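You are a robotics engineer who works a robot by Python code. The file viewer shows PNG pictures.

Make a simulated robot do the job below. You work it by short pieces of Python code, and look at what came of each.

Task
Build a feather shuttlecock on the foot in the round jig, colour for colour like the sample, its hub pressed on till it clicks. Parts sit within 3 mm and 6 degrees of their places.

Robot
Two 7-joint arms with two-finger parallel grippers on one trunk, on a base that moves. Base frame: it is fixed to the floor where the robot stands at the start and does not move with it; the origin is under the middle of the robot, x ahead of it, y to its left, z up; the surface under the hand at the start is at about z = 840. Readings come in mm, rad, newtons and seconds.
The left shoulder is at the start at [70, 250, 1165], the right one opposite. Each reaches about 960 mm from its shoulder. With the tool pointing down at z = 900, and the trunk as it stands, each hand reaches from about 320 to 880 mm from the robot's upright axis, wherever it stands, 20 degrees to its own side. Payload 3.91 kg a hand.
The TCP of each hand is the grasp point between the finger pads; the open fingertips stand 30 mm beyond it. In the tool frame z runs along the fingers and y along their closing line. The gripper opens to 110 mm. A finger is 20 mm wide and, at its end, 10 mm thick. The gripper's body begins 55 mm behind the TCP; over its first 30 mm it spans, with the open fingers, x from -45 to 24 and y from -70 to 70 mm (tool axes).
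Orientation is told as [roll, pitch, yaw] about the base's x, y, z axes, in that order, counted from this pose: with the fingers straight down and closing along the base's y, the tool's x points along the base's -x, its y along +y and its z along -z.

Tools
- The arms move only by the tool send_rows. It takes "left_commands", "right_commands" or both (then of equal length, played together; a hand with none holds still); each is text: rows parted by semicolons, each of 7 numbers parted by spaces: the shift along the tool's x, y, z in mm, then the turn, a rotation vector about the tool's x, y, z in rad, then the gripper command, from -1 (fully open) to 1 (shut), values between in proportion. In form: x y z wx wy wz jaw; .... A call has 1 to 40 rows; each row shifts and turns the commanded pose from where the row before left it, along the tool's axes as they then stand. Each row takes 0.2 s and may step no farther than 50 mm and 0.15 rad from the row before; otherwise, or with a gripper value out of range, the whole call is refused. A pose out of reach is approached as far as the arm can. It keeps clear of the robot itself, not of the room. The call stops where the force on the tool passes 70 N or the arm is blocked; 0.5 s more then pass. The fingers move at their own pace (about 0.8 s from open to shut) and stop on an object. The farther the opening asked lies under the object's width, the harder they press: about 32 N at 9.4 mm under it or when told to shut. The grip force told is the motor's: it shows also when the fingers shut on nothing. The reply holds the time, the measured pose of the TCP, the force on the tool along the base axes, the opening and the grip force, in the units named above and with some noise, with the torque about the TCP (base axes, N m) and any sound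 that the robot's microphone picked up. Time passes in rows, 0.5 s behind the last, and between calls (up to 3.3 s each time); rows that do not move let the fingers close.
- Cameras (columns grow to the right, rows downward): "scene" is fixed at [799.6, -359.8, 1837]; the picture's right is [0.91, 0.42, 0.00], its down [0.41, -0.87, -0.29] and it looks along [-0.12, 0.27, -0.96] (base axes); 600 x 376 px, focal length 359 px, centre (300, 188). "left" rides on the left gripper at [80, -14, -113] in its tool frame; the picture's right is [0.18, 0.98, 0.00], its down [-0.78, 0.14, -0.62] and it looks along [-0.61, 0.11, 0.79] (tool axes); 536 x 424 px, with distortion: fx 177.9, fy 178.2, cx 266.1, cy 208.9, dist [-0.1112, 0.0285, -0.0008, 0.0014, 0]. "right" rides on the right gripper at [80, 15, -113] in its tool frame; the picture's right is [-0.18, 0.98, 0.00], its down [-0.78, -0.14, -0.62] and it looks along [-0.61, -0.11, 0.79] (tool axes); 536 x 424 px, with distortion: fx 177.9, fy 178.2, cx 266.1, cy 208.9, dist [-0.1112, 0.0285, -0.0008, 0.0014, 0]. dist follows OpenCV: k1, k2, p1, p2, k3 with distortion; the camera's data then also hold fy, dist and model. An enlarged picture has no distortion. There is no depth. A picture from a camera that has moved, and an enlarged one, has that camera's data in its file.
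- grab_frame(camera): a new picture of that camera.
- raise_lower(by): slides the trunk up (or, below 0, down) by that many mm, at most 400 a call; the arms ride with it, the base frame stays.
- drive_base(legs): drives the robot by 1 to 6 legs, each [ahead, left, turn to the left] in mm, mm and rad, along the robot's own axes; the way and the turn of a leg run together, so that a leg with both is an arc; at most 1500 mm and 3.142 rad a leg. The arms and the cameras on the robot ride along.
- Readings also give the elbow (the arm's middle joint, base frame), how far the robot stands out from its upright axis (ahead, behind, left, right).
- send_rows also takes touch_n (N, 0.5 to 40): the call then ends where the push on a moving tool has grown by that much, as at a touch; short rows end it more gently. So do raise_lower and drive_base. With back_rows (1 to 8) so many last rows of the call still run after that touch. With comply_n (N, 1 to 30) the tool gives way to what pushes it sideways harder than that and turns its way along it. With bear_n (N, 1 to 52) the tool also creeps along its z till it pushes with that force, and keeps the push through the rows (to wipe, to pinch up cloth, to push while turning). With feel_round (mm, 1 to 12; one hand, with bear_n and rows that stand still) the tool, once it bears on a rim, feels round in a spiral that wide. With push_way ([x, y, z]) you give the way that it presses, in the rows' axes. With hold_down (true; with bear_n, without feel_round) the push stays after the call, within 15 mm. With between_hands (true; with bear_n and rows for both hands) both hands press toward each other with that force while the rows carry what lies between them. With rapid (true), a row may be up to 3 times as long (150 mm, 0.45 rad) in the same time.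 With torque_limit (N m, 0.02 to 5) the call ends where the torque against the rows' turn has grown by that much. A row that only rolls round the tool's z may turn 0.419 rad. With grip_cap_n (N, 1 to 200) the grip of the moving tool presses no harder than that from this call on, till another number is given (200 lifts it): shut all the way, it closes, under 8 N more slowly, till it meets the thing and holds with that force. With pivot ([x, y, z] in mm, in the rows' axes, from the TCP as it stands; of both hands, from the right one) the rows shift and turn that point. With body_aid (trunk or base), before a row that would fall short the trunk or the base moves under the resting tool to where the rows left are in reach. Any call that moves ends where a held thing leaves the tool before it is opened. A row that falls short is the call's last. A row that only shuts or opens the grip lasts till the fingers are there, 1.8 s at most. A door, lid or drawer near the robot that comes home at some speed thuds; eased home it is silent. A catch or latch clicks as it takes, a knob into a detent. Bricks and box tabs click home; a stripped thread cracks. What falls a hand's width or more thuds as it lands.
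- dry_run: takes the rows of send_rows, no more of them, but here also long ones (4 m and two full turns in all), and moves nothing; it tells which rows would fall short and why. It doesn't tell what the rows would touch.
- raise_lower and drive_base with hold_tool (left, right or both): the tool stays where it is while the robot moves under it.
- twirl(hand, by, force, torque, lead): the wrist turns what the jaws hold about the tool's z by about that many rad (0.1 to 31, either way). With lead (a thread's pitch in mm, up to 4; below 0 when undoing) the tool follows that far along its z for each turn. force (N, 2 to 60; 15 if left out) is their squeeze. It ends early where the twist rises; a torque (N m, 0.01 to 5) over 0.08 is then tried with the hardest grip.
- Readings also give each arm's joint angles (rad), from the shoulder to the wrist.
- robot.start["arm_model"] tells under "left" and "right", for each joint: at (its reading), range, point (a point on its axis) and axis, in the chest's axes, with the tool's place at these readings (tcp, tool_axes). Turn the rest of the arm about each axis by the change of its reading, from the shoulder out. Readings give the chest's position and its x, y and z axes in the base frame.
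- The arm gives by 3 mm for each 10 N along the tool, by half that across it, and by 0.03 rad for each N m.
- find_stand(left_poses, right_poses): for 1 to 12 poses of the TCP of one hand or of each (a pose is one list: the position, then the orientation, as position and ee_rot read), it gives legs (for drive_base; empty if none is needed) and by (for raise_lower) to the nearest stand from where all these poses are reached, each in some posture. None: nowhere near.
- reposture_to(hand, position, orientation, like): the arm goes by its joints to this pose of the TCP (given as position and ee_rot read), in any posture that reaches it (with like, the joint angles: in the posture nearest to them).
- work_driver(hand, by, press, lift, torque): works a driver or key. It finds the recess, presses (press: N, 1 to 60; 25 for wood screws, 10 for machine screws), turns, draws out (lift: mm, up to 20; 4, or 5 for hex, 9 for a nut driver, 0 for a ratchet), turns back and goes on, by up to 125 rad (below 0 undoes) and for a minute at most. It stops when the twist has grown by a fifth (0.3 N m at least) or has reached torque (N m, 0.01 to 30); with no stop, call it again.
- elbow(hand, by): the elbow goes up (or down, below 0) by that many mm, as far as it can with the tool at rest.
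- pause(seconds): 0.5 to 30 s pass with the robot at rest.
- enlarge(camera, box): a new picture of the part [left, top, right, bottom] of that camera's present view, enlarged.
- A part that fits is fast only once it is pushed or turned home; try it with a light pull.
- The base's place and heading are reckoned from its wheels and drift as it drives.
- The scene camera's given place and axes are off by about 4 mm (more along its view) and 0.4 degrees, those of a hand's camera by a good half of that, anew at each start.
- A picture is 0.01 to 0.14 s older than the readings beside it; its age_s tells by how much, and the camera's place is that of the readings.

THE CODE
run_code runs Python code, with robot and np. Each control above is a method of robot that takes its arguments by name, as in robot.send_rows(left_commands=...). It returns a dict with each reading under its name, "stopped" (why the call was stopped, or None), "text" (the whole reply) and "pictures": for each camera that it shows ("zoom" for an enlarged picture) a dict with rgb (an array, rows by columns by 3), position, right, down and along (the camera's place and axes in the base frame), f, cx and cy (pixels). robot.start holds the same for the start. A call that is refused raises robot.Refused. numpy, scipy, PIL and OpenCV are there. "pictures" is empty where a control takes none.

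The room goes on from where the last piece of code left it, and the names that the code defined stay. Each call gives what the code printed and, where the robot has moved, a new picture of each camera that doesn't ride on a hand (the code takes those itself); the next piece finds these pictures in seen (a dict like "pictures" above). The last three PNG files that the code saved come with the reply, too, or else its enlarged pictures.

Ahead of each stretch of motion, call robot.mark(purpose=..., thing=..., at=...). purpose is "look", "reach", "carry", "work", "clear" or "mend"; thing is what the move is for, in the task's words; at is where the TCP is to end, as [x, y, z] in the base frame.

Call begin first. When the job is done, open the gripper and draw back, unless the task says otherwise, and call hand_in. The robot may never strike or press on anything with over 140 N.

Request:
begin()

```text
The code runs in /workdir/runs/start0.
clock: 0.0
left_position: [553.6, 225.8, 1157.3]
left_ee_rot: [0.0, 0.002, 0.0]
left_wrist_force: [0.2, -0.6, -0.1]
left_moment: [-0.01, -0.02, 0.01]
left_grip_width: 109.9
left_grip_force: 0.0
left_joint angles: [1.623, 0.752, -1.145, 1.787, -1.426, 2.011, -2.065]
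left_elbow: [375.4, 508.9, 1185.4]
right_position: [401.1, -134.3, 1114.3]
right_ee_rot: [0.0, 0.001, 0.001]
right_wrist_force: [-0.3, -1.1, 0.4]
right_moment: [-0.02, 0.01, 0.02]
right_grip_width: 109.8
right_grip_force: 0.0
right_joint angles: [1.527, 0.641, -1.068, 2.234, -1.295, 1.963, -1.504]
right_elbow: [401.6, -474.0, 1158.8]
trunk travel left (down, up): [-600.0, 340.0]
robot x, y, heading: [4.1, -1.3, -0.002]
stands out: [609.0, 290.0, 593.0, 556.0]
chest position: [4.6, 1.1, 1165.1]
chest axes: [[1.0, 0.0, -0.0039], [0.0, 1.0, -0.0003], [0.0039, 0.0003, 1.0]]
at 0 s; pictures: scene
```

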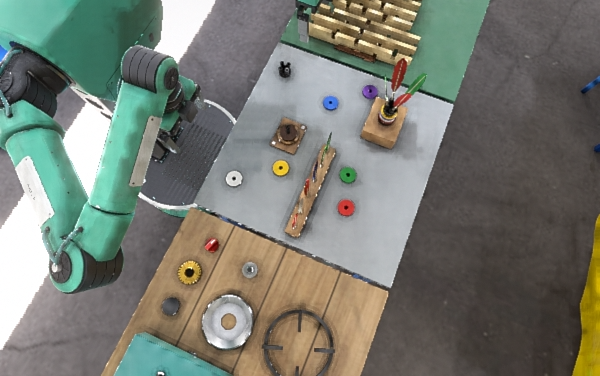

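```python
print(robot.start.keys())
print(robot.start["pictures"]["scene"].keys())
from PIL import Image
def save(p,n,s=1):
    im=Image.fromarray(np.asarray(p['rgb']).astype(np.uint8))
    if s!=1: im=im.resize((int(im.width*s),int(im.height*s)),Image.LANCZOS)
    im.save(n)
z1=robot.enlarge(camera='scene',box=[345,50,445,155])['pictures']['zoom']
z2=robot.enlarge(camera='scene',box=[260,110,365,245])['pictures']['zoom']
z3=robot.enlarge(camera='scene',box=[210,40,440,260])['pictures']['zoom']
print({k:v for k,v in z1.items() if k!='rgb'},z1['rgb'].shape)
save(z1,'z1.png');save(z2,'z2.png');save(z3,'z3.png')
```

```text
dict_keys(['stopped', 'text', 'clock', 'left_position', 'left_ee_rot', 'left_wrist_force', 'left_moment', 'left_grip_width', 'left_grip_force', 'left_joint angles', 'left_elbow', 'right_position', 'right_ee_rot', 'right_wrist_force', 'right_moment', 'right_grip_width', 'right_grip_force', 'right_joint angles', 'right_elbow', 'trunk travel left (down, up)', 'robot x, y, heading', 'stands out', 'chest position', 'chest axes', 'pictures', 'arm_model'])
dict_keys(['position', 'right', 'down', 'along', 'f', 'cx', 'cy', 'age_s', 'rgb'])
{'position': array([ 799.6, -359.8, 1837. ]), 'right': array([0.9054, 0.4246, 0.    ]), 'down': array([ 0.4059, -0.8657, -0.2929]), 'along': array([-0.1244,  0.2652, -0.9561]), 'f': 1286.1, 'cx': -40.2, 'cy': 494.2, 'age_s': 0.039} (376, 600, 3)
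at 0 s; pictures: z1.png, z2.png, z3.png
```

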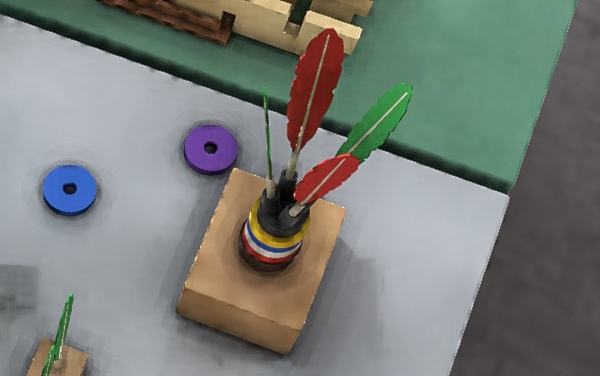

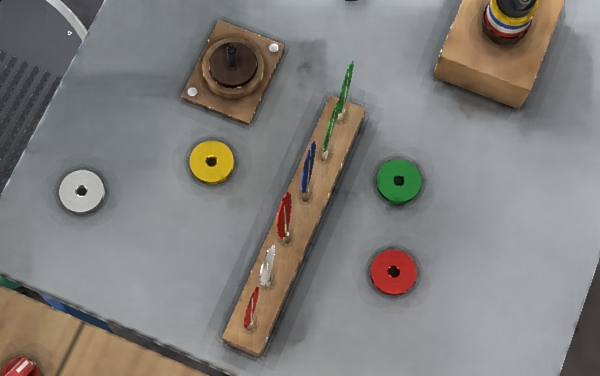

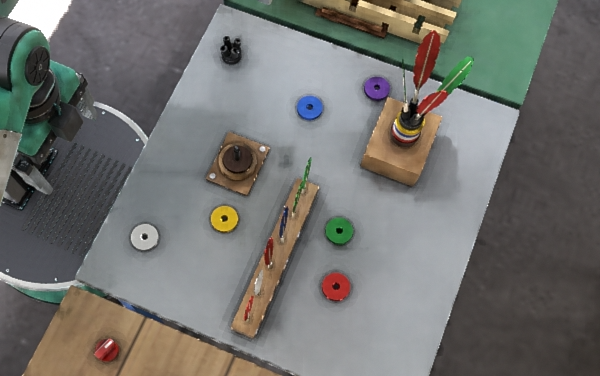

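```python
Z={}
for n,b in dict(samp=[360,90,412,135],hub=[265,55,305,85],jig=[265,112,315,155]).items():
    Z[n]=robot.enlarge(camera='scene',box=b)['pictures']['zoom']
    save(Z[n],n+'.png',1.6)
```

```text
at 0 s; pictures: samp.png, hub.png, jig.png
```

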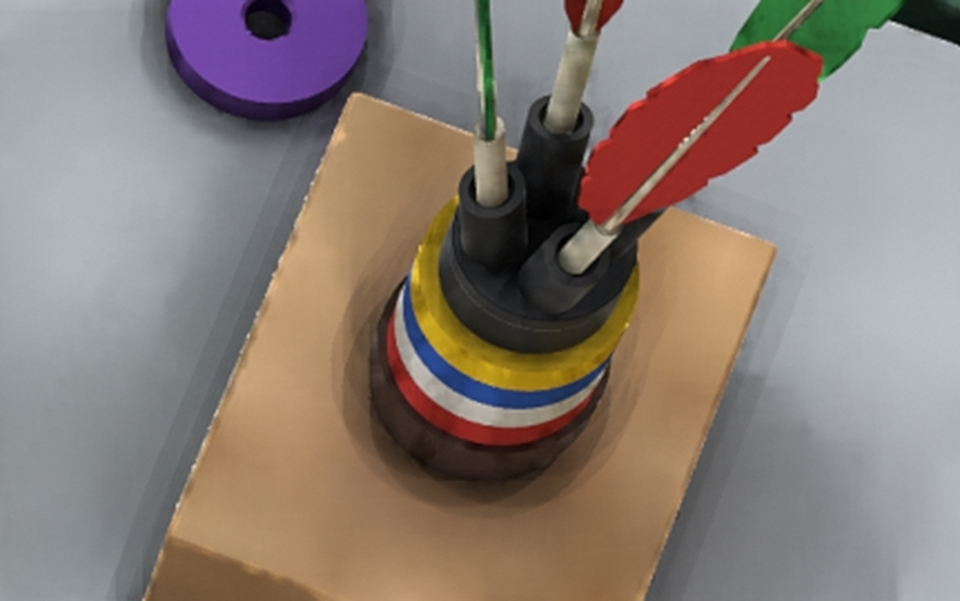

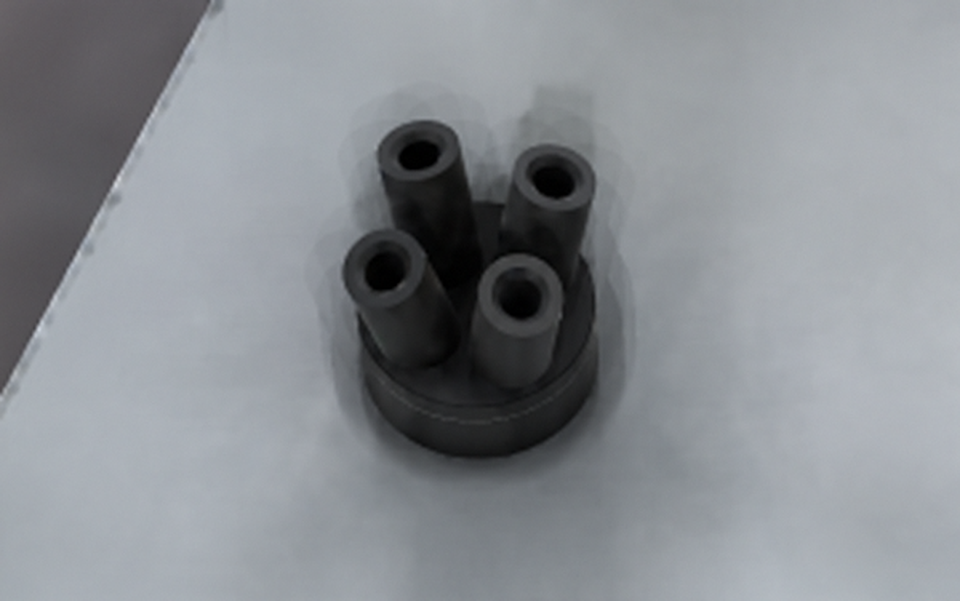

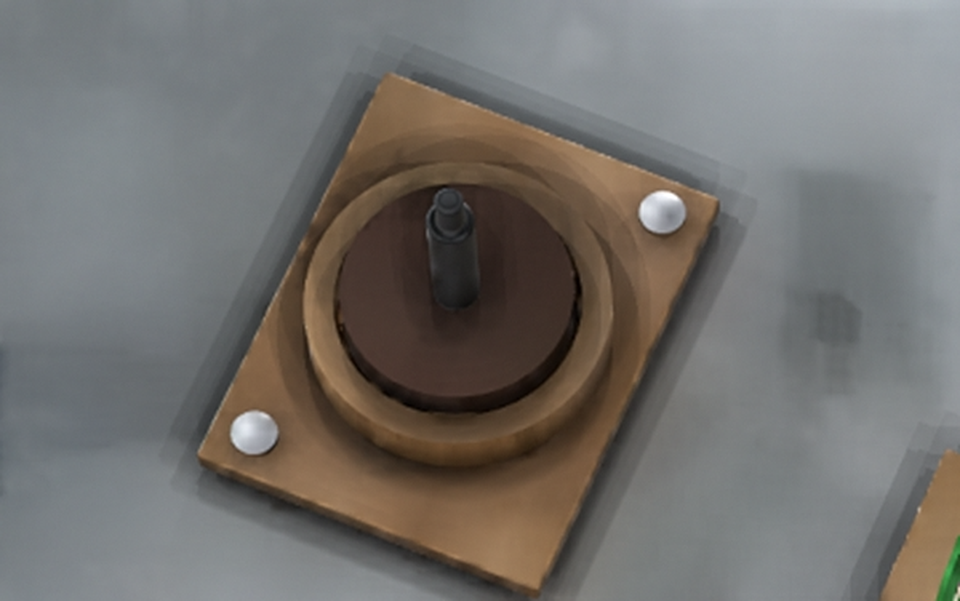

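```python
L0=robot.grab_frame(camera='left')['pictures']['left']
R0=robot.grab_frame(camera='right')['pictures']['right']
print({k:v for k,v in L0.items() if k!='rgb'})
print({k:v for k,v in R0.items() if k!='rgb'})
save(L0,'L0.png',2);save(R0,'R0.png',2)
print(robot.start['arm_model'])
```

```text
{'position': array([ 475. ,  213. , 1272.3]), 'right': array([-1.781e-01,  9.841e-01,  5.000e-04]), 'down': array([0.7766, 0.1402, 0.6142]), 'along': array([ 0.6044,  0.1097, -0.7892]), 'f': 177.9, 'cx': 266.1, 'cy': 208.9, 'fy': 178.2, 'dist': array([-0.1112,  0.0285, -0.0008,  0.0014,  0.    ]), 'model': 'radial', 'age_s': 0.034}
{'position': array([ 321.9, -121.3, 1228.4]), 'right': array([ 1.781e-01,  9.840e-01, -6.000e-04]), 'down': array([ 0.7771, -0.1402,  0.6135]), 'along': array([ 0.6036, -0.1097, -0.7896]), 'f': 177.9, 'cx': 266.1, 'cy': 208.9, 'fy': 178.2, 'dist': array([-0.1112,  0.0285, -0.0008,  0.0014,  0.    ]), 'model': 'radial', 'age_s': 0.022}
{'left': {'at': [1.62385, 0.75154, -1.14424, 1.78704, -1.42524, 2.01114, -2.06525], 'range': [[-1.15192, 2.96706], [-0.40143, 2.56563], [-2.56563, 2.56563], [0.03491, 2.51327], [-2.86234, 2.86234], [-2.00713, 2.00713], [-3.00197, 3.00197]], 'point': [[65.5, 174.1, 0.6], [65.5, 249.7, 0.7], [153.0, 331.6, 5.7], [369.2, 509.5, 26.3], [436.5, 425.7, 79.8], [543.9, 225.3, 187.8], [544.2, 225.3, 132.8]], 'axis': [[0.0, -1.0, -0.0003], [-0.0569, -0.0003, 0.9984], [-0.7295, -0.6827, -0.0418], [0.3338, -0.3021, -0.8929], [-0.4266, 0.7963, -0.4289], [0.8801, 0.4747, 0.0059], [-0.0066, -0.0002, 1.0]], 'slides': [False, False, False, False, False, False, False], 'tcp': [545.1, 225.4, -2.2], 'tool_axes': [[-1.0, -0.0002, -0.0066], [-0.0002, 1.0, 0.0002], [0.0066, 0.0002, -1.0]]}, 'right': {'at': [1.52751, 0.64123, -1.06849, 2.23315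, -1.29469, 1.96367, -1.5036], 'range': [[-1.15192, 2.96706], [-0.40143, 2.56563], [-2.56563, 2.56563], [0.03491, 2.51327], [-2.86234, 2.86234], [-2.00713, 2.00713], [-3.00197, 3.00197]], 'point': [[65.5, -174.7, 0.5], [65.5, -250.3, 0.5], [161.6, -322.1, -3.3], [396.6, -475.5, -2.9], [408.3, -367.2, 47.6], [392.1, -135.3, 143.8], [392.4, -135.3, 88.8]], 'axis': [[0.0, -1.0, -0.0003], [-0.0393, 0.0003, -0.9992], [0.8008, -0.5981, -0.0317], [-0.2533, -0.3861, 0.887], [-0.0645, 0.9216, 0.3827], [-0.9977, -0.0671, -0.0067], [0.0067, 0.0003, -1.0]], 'slides': [False, False, False, False, False, False, False], 'tcp': [393.4, -135.3, -46.2], 'tool_axes': [[-1.0, 0.0001, -0.0067], [0.0001, 1.0, 0.0003], [0.0067, 0.0003, -1.0]]}}
at 0 s; pictures: L0.png, R0.png
```

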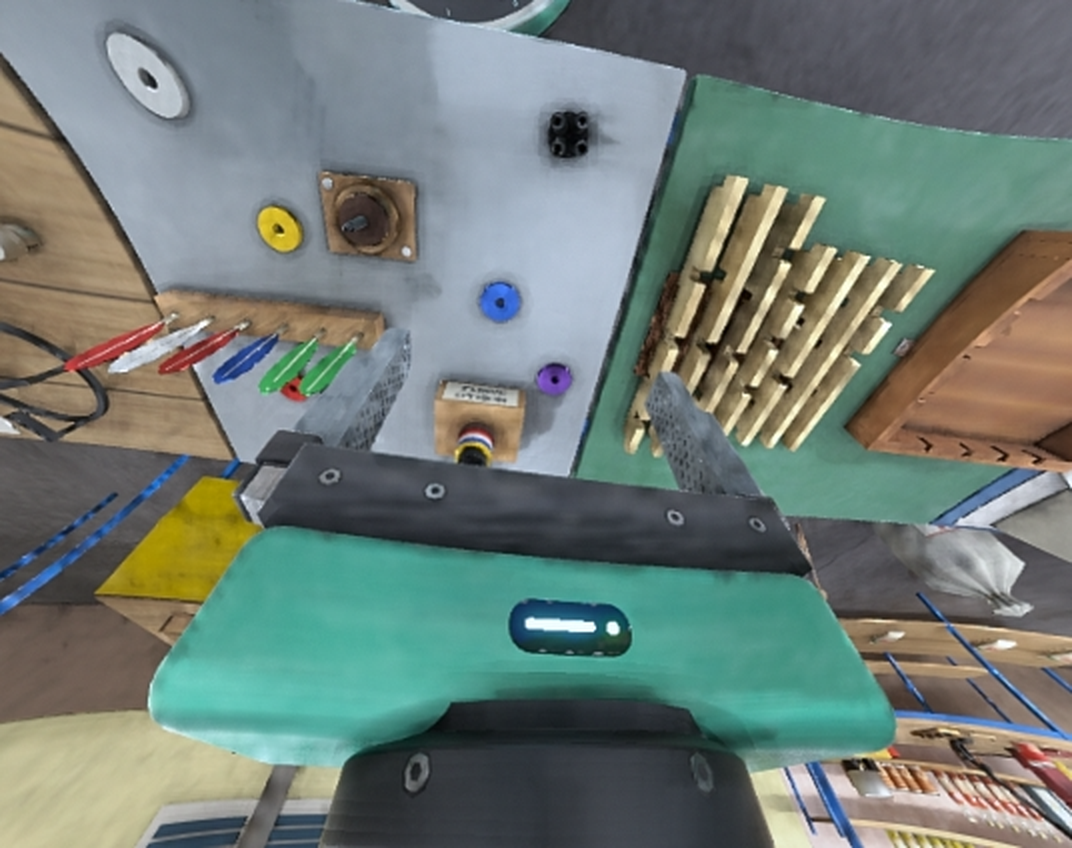

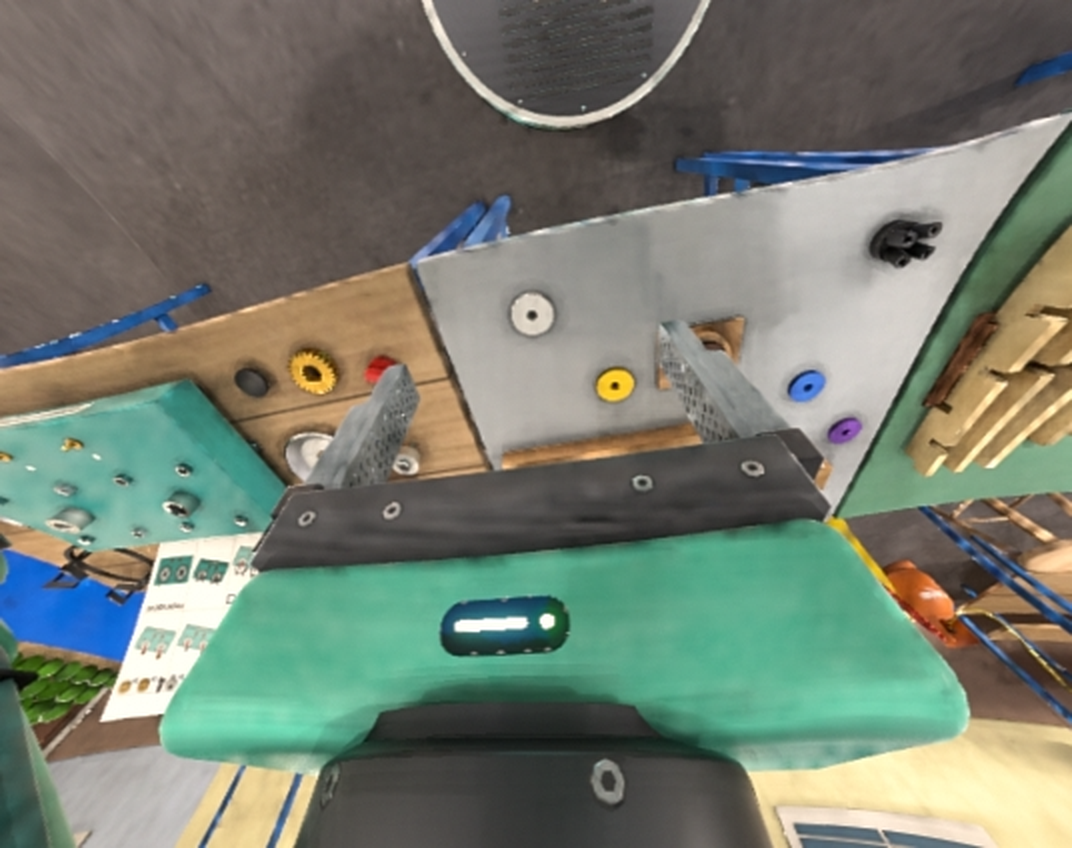

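```python
for n,b in dict(Ls=[205,180,275,240],Lr=[25,130,205,210],Lj=[150,75,220,140]).items():
    Z[n]=robot.enlarge(camera='left',box=b)['pictures']['zoom']
    print(n,{k:v for k,v in Z[n].items() if k!='rgb'},Z[n]['rgb'].shape)
    save(Z[n],n+'.png',1.8)
```

```text
Ls {'position': array([ 475. ,  213. , 1272.3]), 'right': array([-1.781e-01,  9.841e-01,  5.000e-04]), 'down': array([0.7766, 0.1402, 0.6142]), 'along': array([ 0.6044,  0.1097, -0.7892]), 'f': 1229.5, 'cx': 452.3, 'cy': 202.7, 'age_s': 0.034} (421, 536, 3)
Lr {'position': array([ 475. ,  213. , 1272.3]), 'right': array([-1.781e-01,  9.841e-01,  5.000e-04]), 'down': array([0.7766, 0.1402, 0.6142]), 'along': array([ 0.6044,  0.1097, -0.7892]), 'f': 455.8, 'cx': 694.7, 'cy': 320.3, 'age_s': 0.034} (421, 536, 3)
Lj {'position': array([ 475. ,  213. , 1272.3]), 'right': array([-1.781e-01,  9.841e-01,  5.000e-04]), 'down': array([0.7766, 0.1402, 0.6142]), 'along': array([ 0.6044,  0.1097, -0.7892]), 'f': 975.1, 'cx': 749.5, 'cy': 806.9, 'age_s': 0.034} (421, 536, 3)
at 0 s; pictures: Ls.png, Lr.png, Lj.png
```

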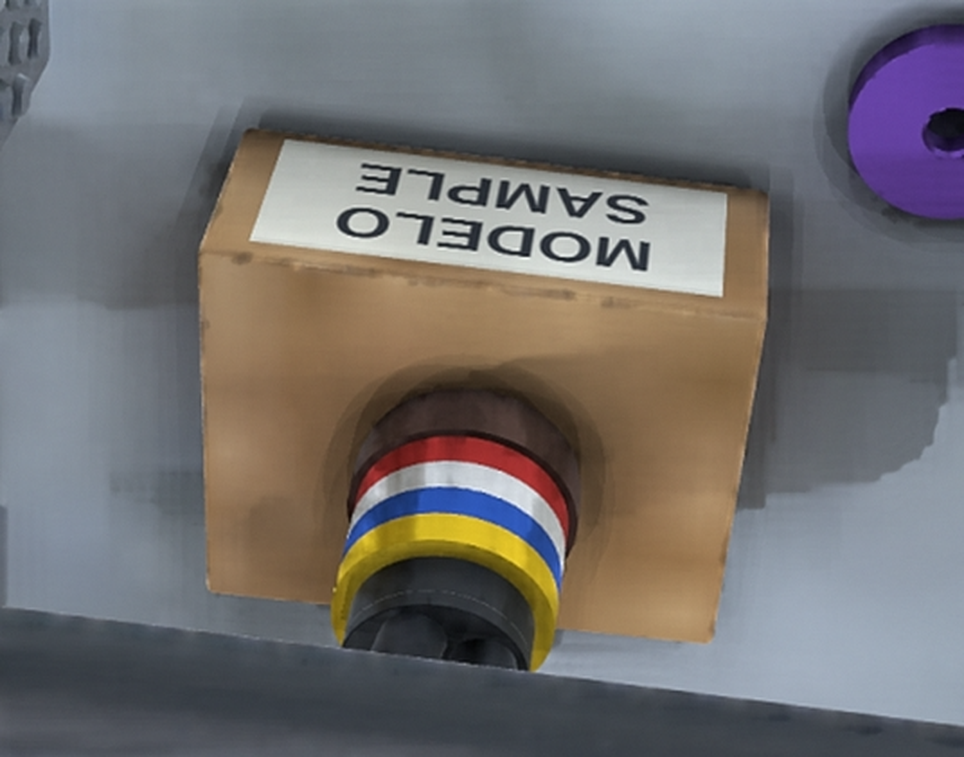

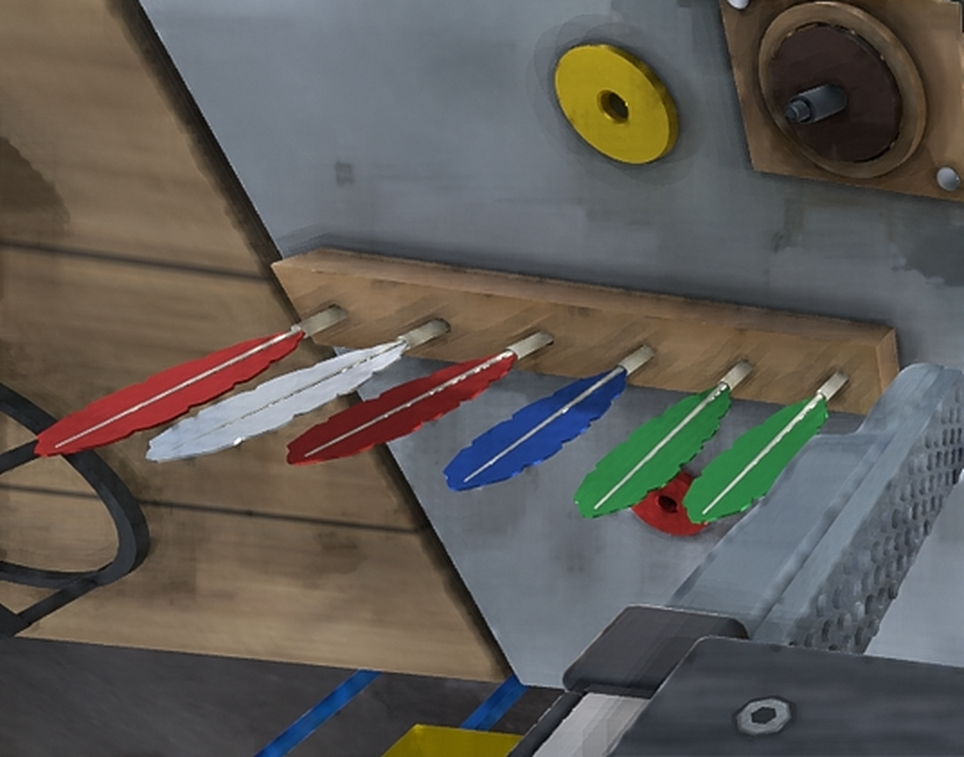

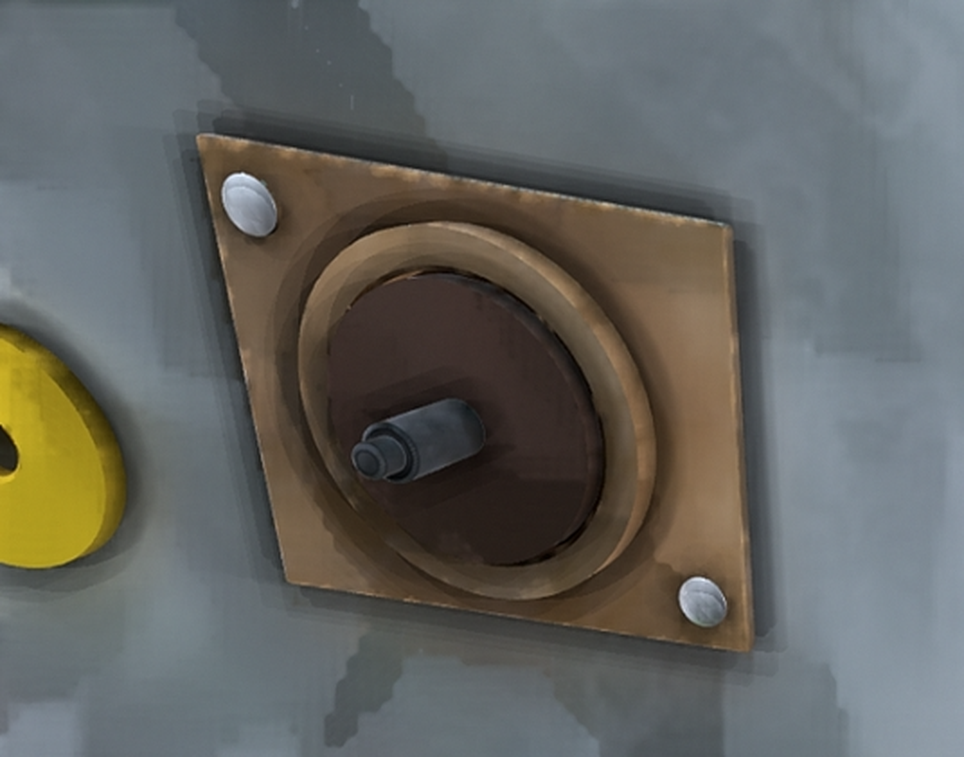

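```python
import cv2, pickle
from scipy.spatial.transform import Rotation as Rot
from scipy.optimize import least_squares
from PIL import ImageDraw
def axes(p):
    r=np.array(p['right'],float);d=np.array(p['down'],float);a=np.array(p['along'],float)
    M=np.stack([r,d,a],1);U,_,Vt=np.linalg.svd(M);return U@Vt
def proj(p,P):
    P=np.atleast_2d(np.array(P,float));q=(P-np.array(p['position']))@axes(p)
    x=q[:,0]/q[:,2];y=q[:,1]/q[:,2]
    if 'dist' in p:
        k1,k2,p1,p2,k3=p['dist'];r2=x*x+y*y;g=1+k1*r2+k2*r2*r2
        x,y=x*g+2*p1*x*y+p2*(r2+2*x*x),y*g+p1*(r2+2*y*y)+2*p2*x*y
    return np.stack([p['f']*x+p['cx'],p.get('fy',p['f'])*y+p['cy']],1)
def ray(p,u,v):
    if 'dist' in p:
        K=np.array([[p['f'],0,p['cx']],[0,p['fy'],p['cy']],[0,0,1]])
        x,y=cv2.undistortPointsIter(np.array([[[u,v]]],float),K,np.array(p['dist']),None,None,(3,100,1e-9))[0,0]
    else: x,y=(u-p['cx'])/p['f'],(v-p['cy'])/p['f']
    d=axes(p)@np.array([x,y,1.]);return np.array(p['position'],float),d/np.linalg.norm(d)
def onz(p,u,v,z):
    o,d=ray(p,u,v);return o+d*(z-o[2])/d[2]
def tri(obs):
    A=np.zeros((3,3));b=np.zeros(3);rs=[ray(*o) for o in obs]
    for o,d in rs:
        M=np.eye(3)-np.outer(d,d);A+=M;b+=M@o
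    P=np.linalg.solve(A,b)
    return P,[round(float(np.linalg.norm(np.cross(P-o,d))),2) for o,d in rs]
np.set_printoptions(precision=2,suppress=True,linewidth=160)
S0=robot.start['pictures']['scene']
for n,(s,l,r) in dict(white=((234,178.5),(74,39),(266,157.5)),yellow=((281,168),(139.5,114.5),(307.5,192.5)),blue=((330.5,102.5),(250.5,151),(403.5,192.5)),purple=((370,91.5),(277,190),(422.5,215.5))).items():
    print(n,tri([(S0,*s),(L0,*l),(R0,*r)]),tri([(L0,*l),(R0,*r)]),onz(S0,*s,847))
print('red',onz(S0,346.5,207.5,847),'green',onz(S0,348,174.5,847))
for n,b in dict(Sr1=[300,125,350,180],Sr2=[280,170,330,240],Ss=[365,52,435,120]).items():
    Z[n]=robot.enlarge(camera='scene',box=b)['pictures']['zoom']
    save(Z[n],n+'.png',2)
```

```text
white (array([ 476.82, -145.78,  844.28]), [9.26, 4.41, 5.81]) (array([ 473.16, -149.6 ,  844.22]), [1.53, 1.53]) [ 484.89 -140.5   847.  ]
yellow (array([588.06, -57.96, 842.56]), [8.01, 4.75, 4.51]) (array([584.48, -61.12, 843.42]), [1.67, 1.67]) [594.32 -53.33 847.  ]
blue (array([634.91, 206.57, 838.6 ]), [5.12, 4.03, 2.99]) (array([632.07, 203.45, 840.19]), [2.03, 2.03]) [638.63 206.79 847.  ]
purple (array([733.46, 295.13, 840.11]), [4.12, 3.58, 2.42]) (array([730.39, 291.81, 841.96]), [1.88, 1.88]) [735.29 295.17 847.  ]
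red [814.74 -81.59 847.  ] green [780.06  11.5  847.  ]
at 0 s; pictures: Sr1.png, Sr2.png, Ss.png
```

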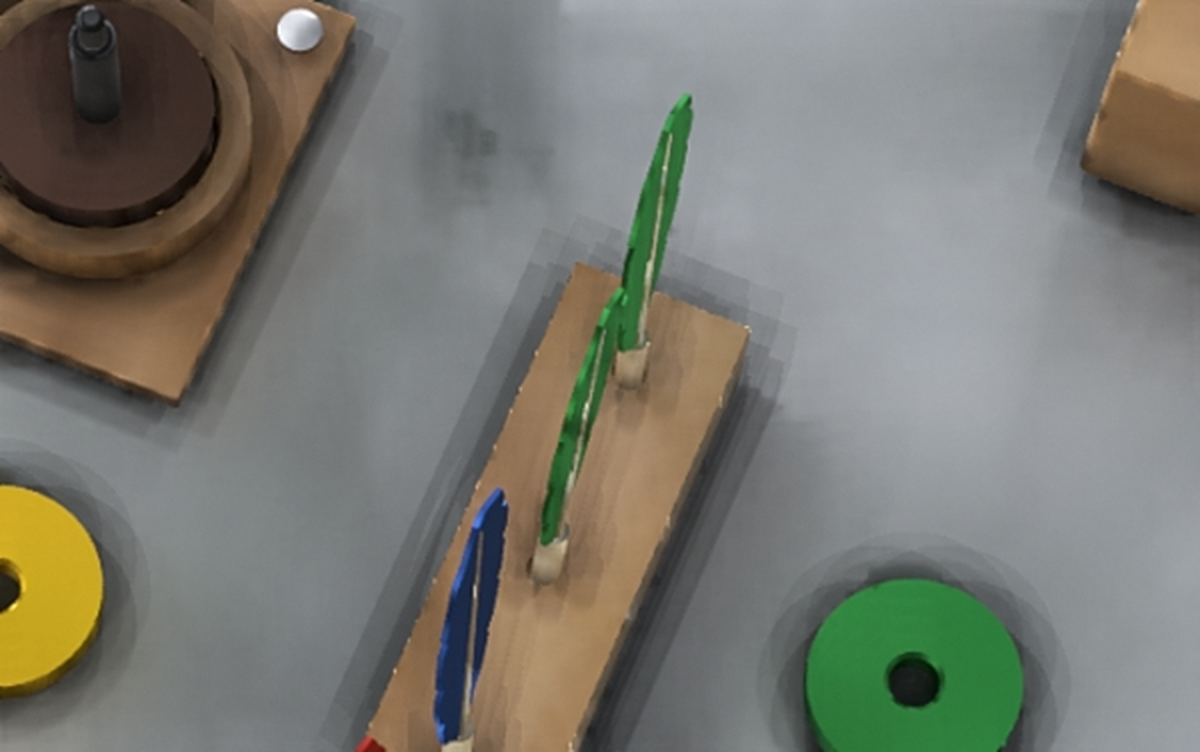

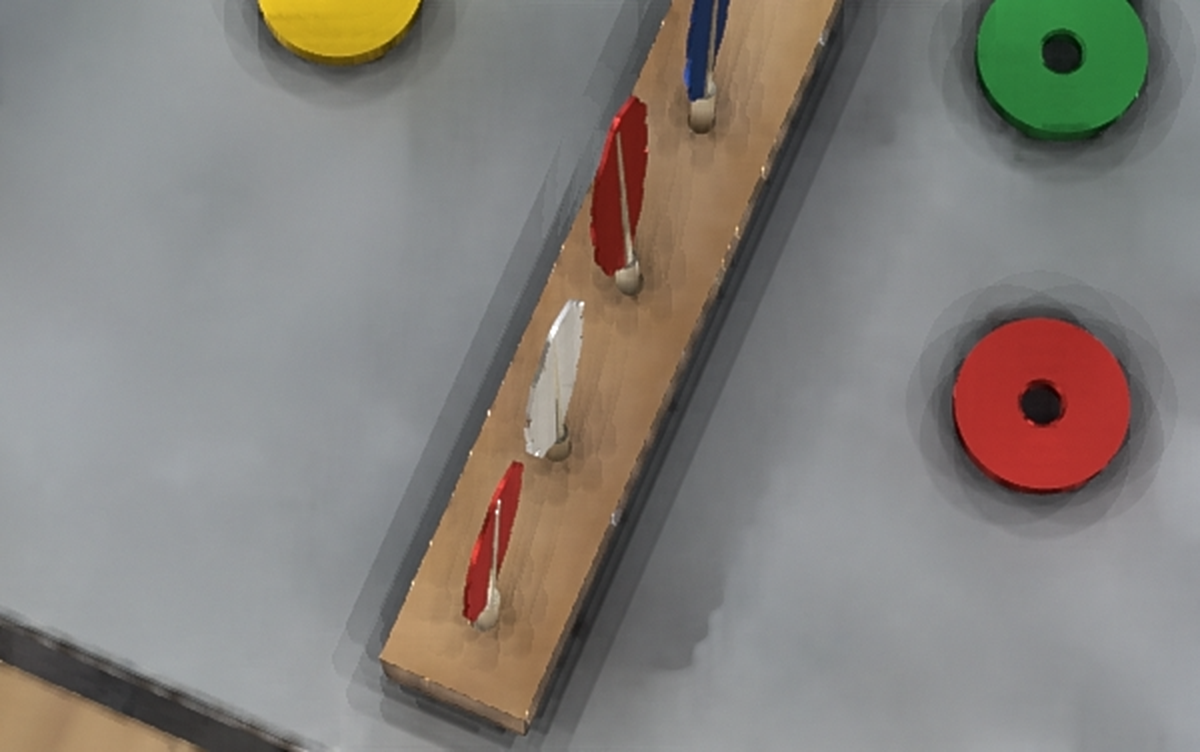

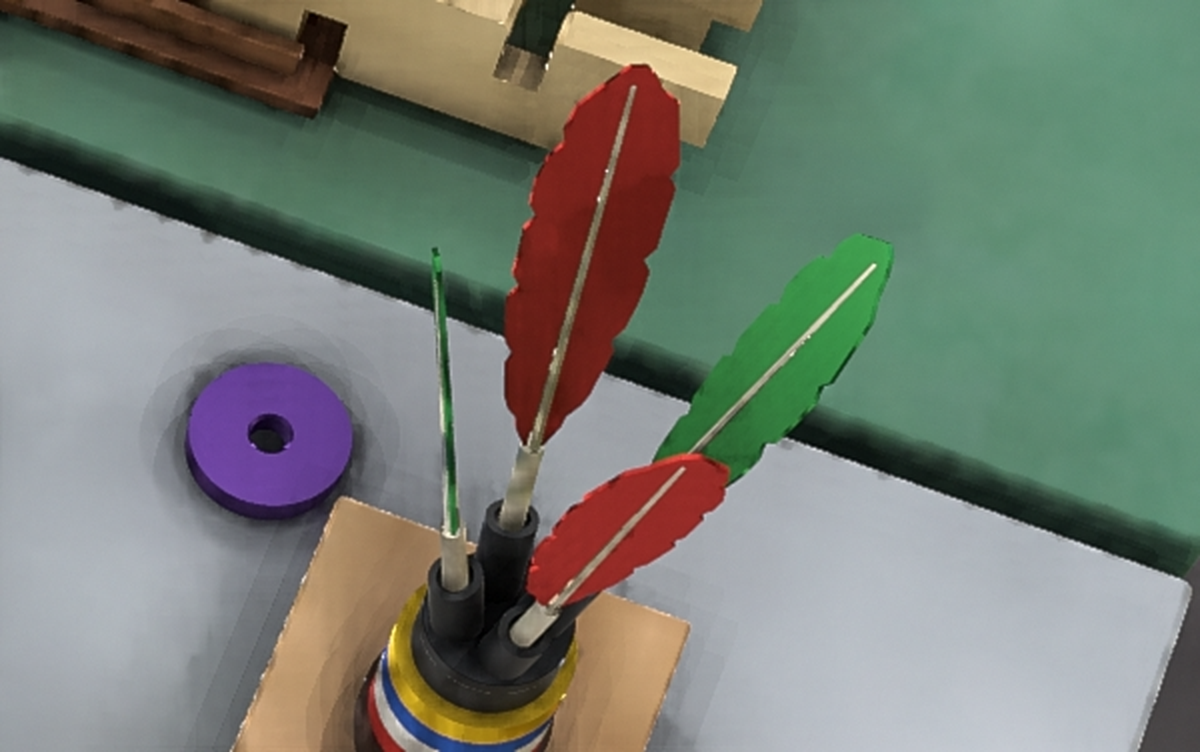

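```python
def zoom(cam,full,P,half=None,mm=None):
    uv=proj(full,P)[0]
    if half is None:
        half=mm*full['f']/np.linalg.norm(np.array(P)-full['position'])
    H,W=full['rgb'].shape[:2]
    hx=half*W/H
    b=[max(0,uv[0]-hx),max(0,uv[1]-half),min(W,uv[0]+hx),min(H,uv[1]+half)]
    return robot.enlarge(camera=cam,box=[int(round(v)) for v in b])['pictures']['zoom']
def mosaic(ps,n,cols=3,s=1):
    ims=[Image.fromarray(np.asarray(p['rgb'] if isinstance(p,dict) else p).astype(np.uint8)) for p in ps]
    w=max(i.width for i in ims);h=max(i.height for i in ims)
    M=Image.new('RGB',(w*cols,h*((len(ims)+cols-1)//cols)))
    for k,i in enumerate(ims): M.paste(i,((k%cols)*w,(k//cols)*h))
    if s!=1: M=M.resize((int(M.width*s),int(M.height*s)),Image.LANCZOS)
    M.save(n)
D0=dict(white=[474,-149,845],yellow=[585,-60,845],blue=[633,204,845],purple=[731,292,845],red=[808,-86,845],green=[773,7,845])
ZS={k:zoom('scene',S0,np.array(v)+[6,4,0],half=24) for k,v in D0.items()}
ZL={k:zoom('left',L0,D0[k],half=32) for k in ['white','yellow','blue','purple']}
ZR={k:zoom('right',R0,D0[k],half=30) for k in ['white','yellow','blue','purple']}
mosaic(list(ZS.values()),'a.png',3,0.8);mosaic(list(ZL.values())+list(ZR.values()),'b.png',4,0.7)
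```

```text
at 0 s; pictures: a.png, b.png
```

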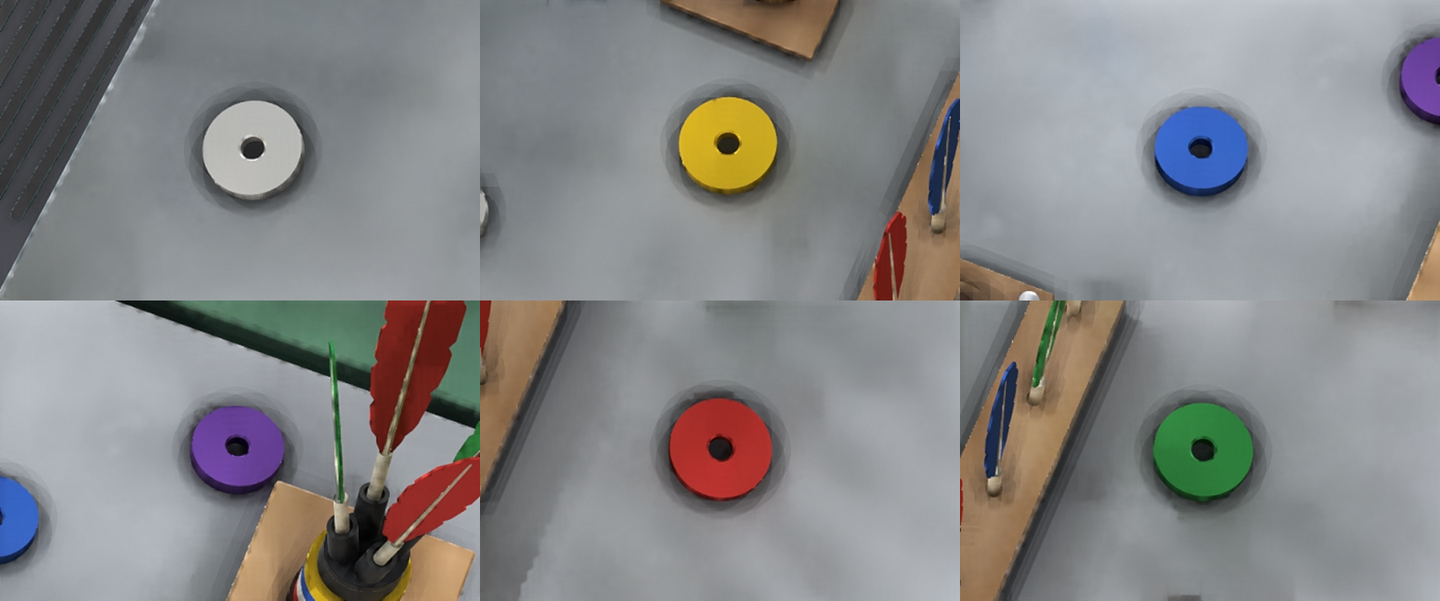

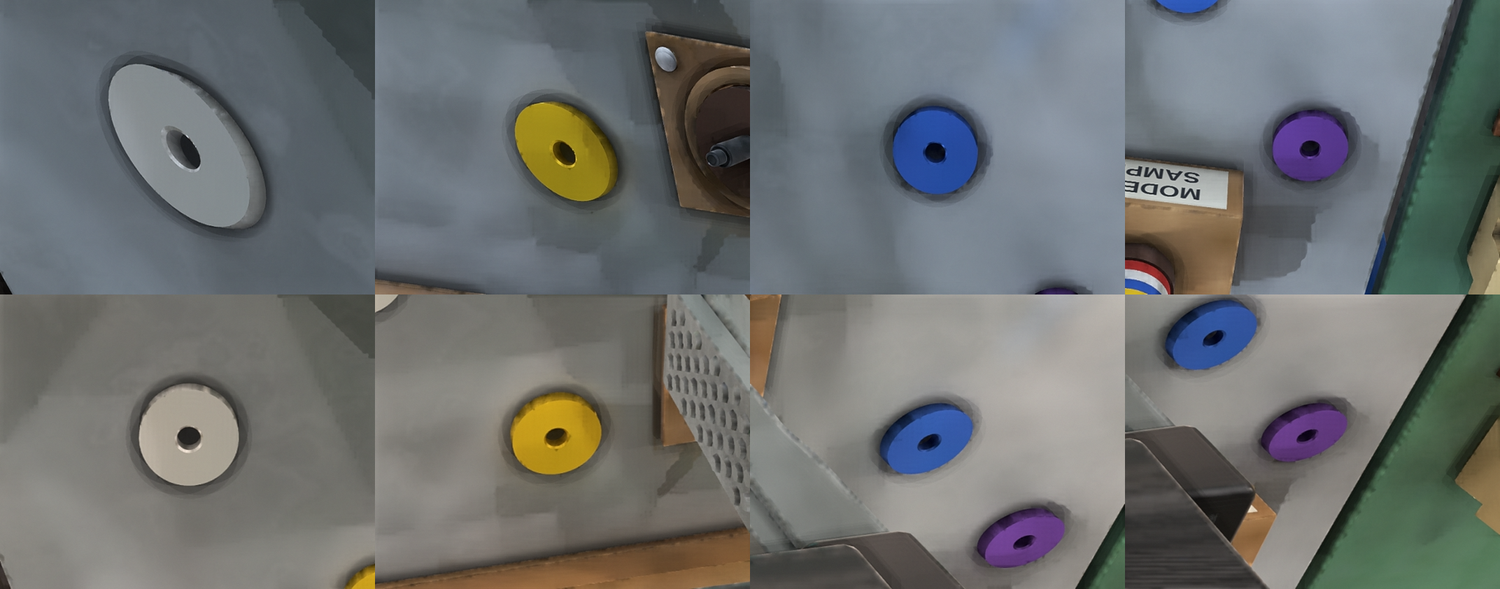

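```python
from scipy.ndimage import map_coordinates, gaussian_filter
def disc_mask(p,name):
    im=np.asarray(p['rgb']).astype(np.float32);hsv=cv2.cvtColor(im.astype(np.uint8),cv2.COLOR_RGB2HSV).astype(int)
    h,s,v=hsv[...,0],hsv[...,1],hsv[...,2]
    if name=='red': return ((h<8)|(h>170))&(s>120)
    if name=='yellow': return (h>18)&(h<35)&(s>130)
    if name=='blue': return (h>100)&(h<120)&(s>130)
    if name=='purple': return (h>125)&(h<150)&(s>110)
    if name=='green': return (h>50)&(h<80)&(s>120)
def contour(p,name,P,R=23):
    c=proj(p,P)[0]
    if name!='white':
        m=disc_mask(p,name).astype(np.uint8)
        m=cv2.morphologyEx(m,cv2.MORPH_CLOSE,np.ones((3,3),np.uint8))
    else:
        g=gaussian_filter(np.asarray(p['rgb']).astype(float).mean(2),0.7)
        th=np.linspace(0,2*np.pi,60)
        ring=lambda r:proj(p,np.array(P)+np.stack([r*np.cos(th),r*np.sin(th),0*th],1))
        a=ring(13);fg=np.percentile(map_coordinates(g,[a[:,1],a[:,0]],order=1),70)
        a=ring(32);bg=np.median(map_coordinates(g,[a[:,1],a[:,0]],order=1))
        m=(g>(fg+bg)/2).astype(np.uint8)
    cs,_=cv2.findContours(m,cv2.RETR_EXTERNAL,cv2.CHAIN_APPROX_NONE)
    cs=[k for k in cs if cv2.contourArea(k)>1500]
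    k=max(cs,key=lambda k:cv2.pointPolygonTest(k,(float(c[0]),float(c[1])),True))
    k=k[:,0,:].astype(float);cc=k.mean(0);d=k-cc;k=k+0.5*d/np.linalg.norm(d,axis=1)[:,None]
    return k[::max(1,len(k)//80)]
TH=np.linspace(0,2*np.pi,72,endpoint=False)
def circ(c,R,n=None):
    return np.array(c,float)+np.stack([R*np.cos(TH),R*np.sin(TH),0*TH],1)
def sil_res(p,pts,c,R,h):
    q=np.vstack([proj(p,circ(c,R)),proj(p,circ(np.array(c)-[0,0,h],R))]) if h>0 else proj(p,circ(c,R))
    an=np.linspace(0,2*np.pi,120,endpoint=False);N=np.stack([np.cos(an),np.sin(an)],1)
    sup=(q@N.T).max(0)
    return (pts@N.T-sup).max(1)
CS={k:contour(ZS[k],k,np.array(D0[k])+[8,5,0]) for k in ZS}
CL={k:contour(ZL[k],k,D0[k]) for k in ZL}
CR={k:contour(ZR[k],k,D0[k]) for k in ZR}
def corr(p,x):
    # x: shift (cam axes) 3, rotvec (cam axes) 3
    A=axes(p);q=dict(p);q['position']=np.array(p['position'])+A@x[:3]
    B=A@Rot.from_rotvec(x[3:6]).as_matrix();q['right'],q['down'],q['along']=B.T
    return q
names=list(D0)
def res(x):
    cs,cl,cr=x[:6],x[6:12],x[12:18];R,h,z=x[18:21];r=[]
    for i,k in enumerate(names):
        c=[x[21+2*i],x[22+2*i],z]
        for ZZ,CC,cc in((ZS,CS,cs),(ZL,CL,cl),(ZR,CR,cr)):
            if k in ZZ: r.append(sil_res(corr(ZZ[k],cc),CC[k],c,R,h if k!='white' else 0)/(3 if k!='white' else 12))
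    r+= [cs[:3]/[3,3,5],cs[3:]/0.005,cl[:3]/1.7,cl[3:]/0.003,cr[:3]/1.7,cr[3:]/0.003]
    return np.concatenate(r)
x0=np.concatenate([np.zeros(18),[23,8,847],np.ravel([D0[k][:2] for k in names])])
s=least_squares(res,x0,x_scale=np.concatenate([[1,1,1,.002,.002,.002]*3,np.ones(15)]),loss='soft_l1')
np.set_printoptions(precision=4);print(s.x[:18].reshape(3,6));np.set_printoptions(precision=2);print(s.x[18:21],dict(zip(names,s.x[21:].reshape(-1,2))),np.std(s.fun))
CAL=dict(scene=s.x[:6],left=s.x[6:12],right=s.x[12:18])
```

```text
[[-2.0307  0.2526 -7.0734 -0.0007 -0.0094  0.0039]
 [ 0.0917 -0.9482 -0.5295  0.0024 -0.      0.0022]
 [ 0.8228  0.8961  1.2709 -0.002   0.0041 -0.0006]]
[ 23.26   7.21 848.98] {'white': array([ 472.85, -146.45]), 'yellow': array([582.68, -59.02]), 'blue': array([629.48, 201.28]), 'purple': array([725.97, 290.09]), 'red': array([804.21, -88.92]), 'green': array([771.  ,   4.15])} 0.19716587337792207
at 0 s; pictures: none, as the robot has not moved
```

```python
def cS(p): return corr(p,CAL['scene'])
def cL(p): return corr(p,CAL['left'])
def cR(p): return corr(p,CAL['right'])
def o(p,u,v,s): return (p,(u+0.5)/s-0.5,(v+0.5)/s-0.5)
J=cS(Z['jig']);LJ=cL(Z['Lj'])
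print('tip',tri([o(J,448,199,1.6),o(LJ,367,461,1.8)]))
print('shoulder',tri([o(J,450,221,1.6),o(LJ,388,453,1.8)]))
print('foot top c',tri([o(J,457,290,1.6),o(LJ,462,421,1.8)]))
print('screw1',tri([o(J,254,432,1.6),o(LJ,249,205,1.8)]))
print('screw2',tri([o(J,662,212,1.6),o(LJ,702,601,1.8)]))
for a,b in (((198,457),(198,135)),((391,73),(731,226)),((718,200),(750,651)),((538,590),(287,582))):
    print('corner',tri([o(J,*a,1.6),o(LJ,*b,1.8)]))
LR=cL(Z['Lr']);A=cS(Z['Sr1']);B=cS(Z['Sr2'])
F={}
for n,Sx,(sb,st,stip),(lb,lt,ltip) in (
 ('g1',A,((630,376),(634,345),(686,97)),((840,378),(824,395),(697,520))),
 ('g2',A,((546,571),(552,541),(620,290)),((743,368),(725,386),(585,515))),
 ('r1',B,((629,284),(627,266),(634,100)),((546,339),(513,352),(290,460))),
 ('r2',B,((487,619),(489,602),(497,490)),((340,314),(300,329),(37,450)))):
    print(n,'base',tri([o(Sx,*sb,2),o(LR,*lb,1.8)]),'quilltop',tri([o(Sx,*st,2),o(LR,*lt,1.8)]),'tip',tri([o(Sx,*stip,2),o(LR,*ltip,1.8)]))
Z['Lh']=zoom('left',L0,[465,265,860],half=28);Z['Rh']=zoom('right',R0,[465,265,860],half=28)
save(Z['Lh'],'a.png',2);save(Z['Rh'],'b.png',2)
```

```text
tip (array([557.83,  46.09, 907.02]), [0.04, 0.04])
shoulder (array([557.94,  45.85, 897.55]), [0.05, 0.05])
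foot top c (array([557.35,  46.38, 863.4 ]), [0.4, 0.4])
screw1 (array([528.97,   3.93, 849.09]), [0.01, 0.01])
screw2 (array([586.65,  88.18, 848.94]), [0.08, 0.08])
corner (array([519.58,  -5.2 , 845.71]), [0.1, 0.1])
corner (array([516.57,  95.81, 844.25]), [0.39, 0.39])
corner (array([596.07,  97.42, 845.91]), [0.1, 0.1])
corner (array([599.55,  -2.67, 846.57]), [0.17, 0.17])
g1 base (array([689.36,  34.32, 869.3 ]), [0.32, 0.32]) quilltop (array([689.71,  33.54, 888.44]), [0.04, 0.04]) tip (array([ 689.78,   33.37, 1005.15]), [2.45, 2.45])
g2 base (array([691.56, -13.95, 870.43]), [0.01, 0.01]) quilltop (array([692.39, -14.01, 889.59]), [0.37, 0.37]) tip (array([ 694.31,   -8.04, 1006.07]), [2.61, 2.61])
r1 base (array([ 693.67, -110.29,  868.53]), [0.11, 0.11]) quilltop (array([ 692.91, -111.71,  888.9 ]), [0.45, 0.45]) tip (array([ 688.28, -107.47, 1005.68]), [3.36, 3.36])
r2 base (array([ 697.84, -206.46,  868.66]), [0.0, 0.0]) quilltop (array([ 697.98, -206.15,  890.02]), [0.77, 0.77]) tip (array([ 700.24, -201.36, 1002.9 ]), [1.23, 1.23])
at 0 s; pictures: a.png, b.png
```

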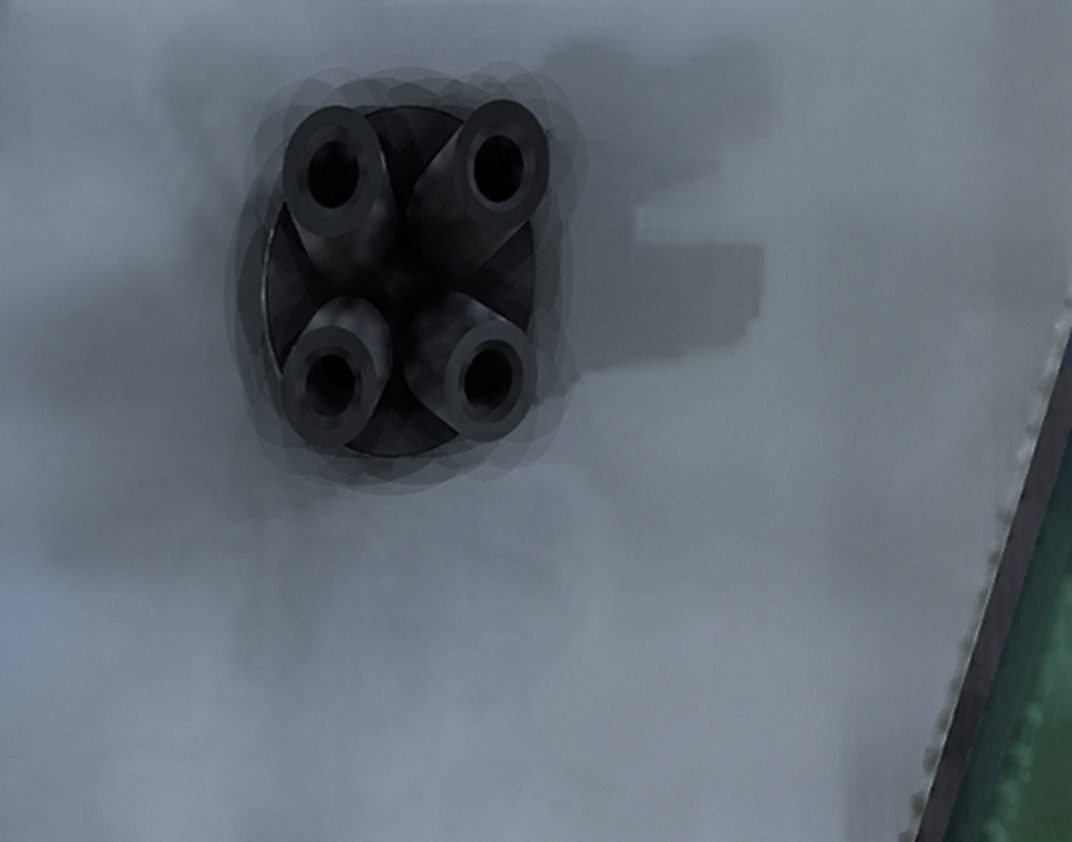

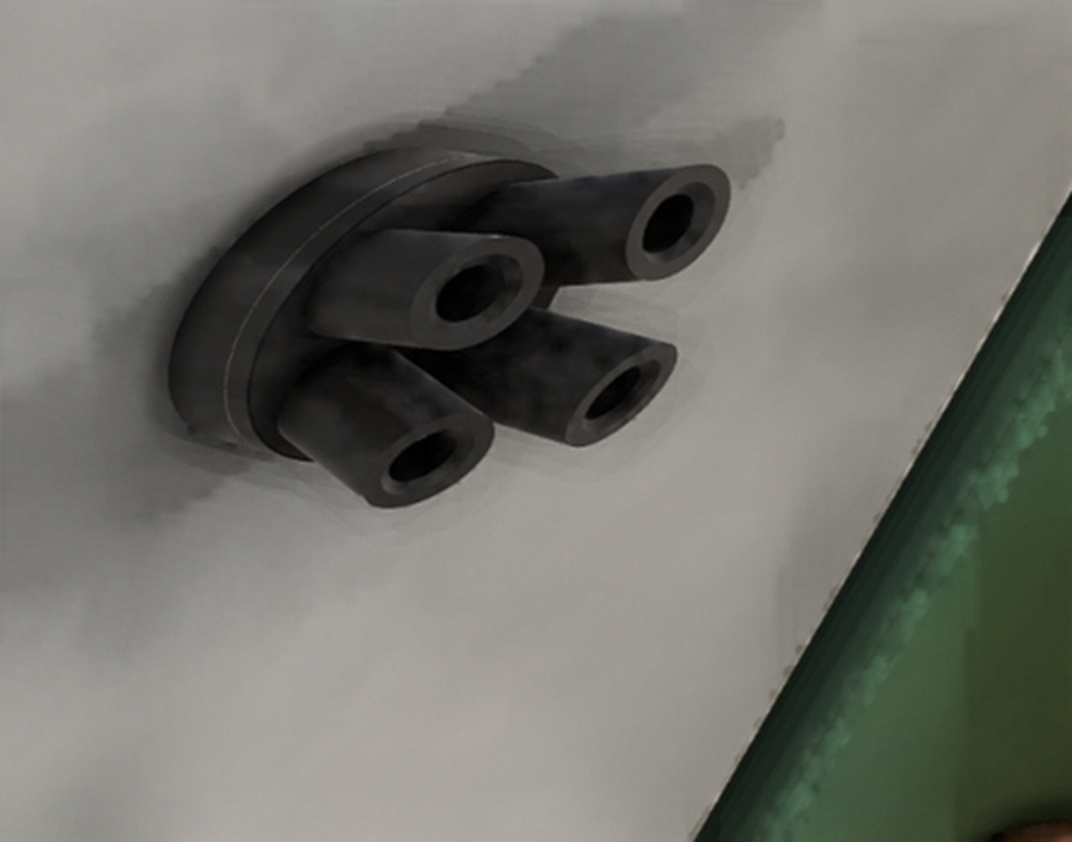

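```python
H=cS(Z['hub']);LH=cL(Z['Lh']);RH=cR(Z['Rh'])
# left view: up=-x, right=+y
SK=[]
for a,b,c in (((384,267),(335,171),(477,291)),((419,150),(501,164),(678,222)),((554,176),(488,378),(621,393)),((519,293),(330,386),(428,461))):
    P,e=tri([o(H,*a,1.6),o(LH,*b,2),o(RH,*c,2)]);SK.append(P);print(P,e)
SK=np.array(SK);hc=SK.mean(0);print(hc,np.linalg.norm(SK-hc,axis=1),np.degrees(np.arctan2(*(SK-hc)[:,1::-1].T)))
def draw(p,curves,n,s=2,col=(255,255,0),gain=1):
    im=Image.fromarray(np.clip(np.asarray(p['rgb']).astype(float)*gain,0,255).astype(np.uint8));im=im.resize((int(im.width*s),int(im.height*s)),Image.LANCZOS);d=ImageDraw.Draw(im)
    for c in curves:
        for u,v in (proj(p,c)+0.5)*s-0.5: d.ellipse([u-1,v-1,u+1,v+1],fill=col)
    if n: im.save(n)
    return np.asarray(im)
def tcirc(c,ax,R):
    ax=np.array(ax,float)/np.linalg.norm(ax);u=np.cross(ax,[1,0.3,0]);u/=np.linalg.norm(u);v=np.cross(ax,u)
    return np.array(c)+R*(np.outer(np.cos(TH),u)+np.outer(np.sin(TH),v))[::2]
cur=[circ([hc[0],hc[1],z],18.5) for z in (841.5,851.5,855.5)]
for P in SK:
    e=P-hc;e[2]=0;e/=np.linalg.norm(e);ax=e*np.sin(np.radians(12))+np.array([0,0,np.cos(np.radians(12))])
    cur+=[tcirc(P,ax,6.5),tcirc(P-22*ax,ax,6.5)]
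draw(RH,cur,'a.png',gain=1.6);draw(H,cur,'b.png',gain=1.6);draw(LH,cur,'c.png',gain=2)
```

```text
[441.63 230.93 876.13] [0.35, 0.18, 0.24]
[437.25 252.26 876.51] [0.38, 0.24, 0.26]
[458.7  256.46 876.72] [0.27, 0.18, 0.19]
[463.3  235.03 876.76] [0.31, 0.26, 0.24]
[450.22 243.67 876.53] [15.37 15.56 15.35 15.67] [-124.    146.49   56.44  -33.44]
at 0 s; pictures: a.png, b.png, c.png
```

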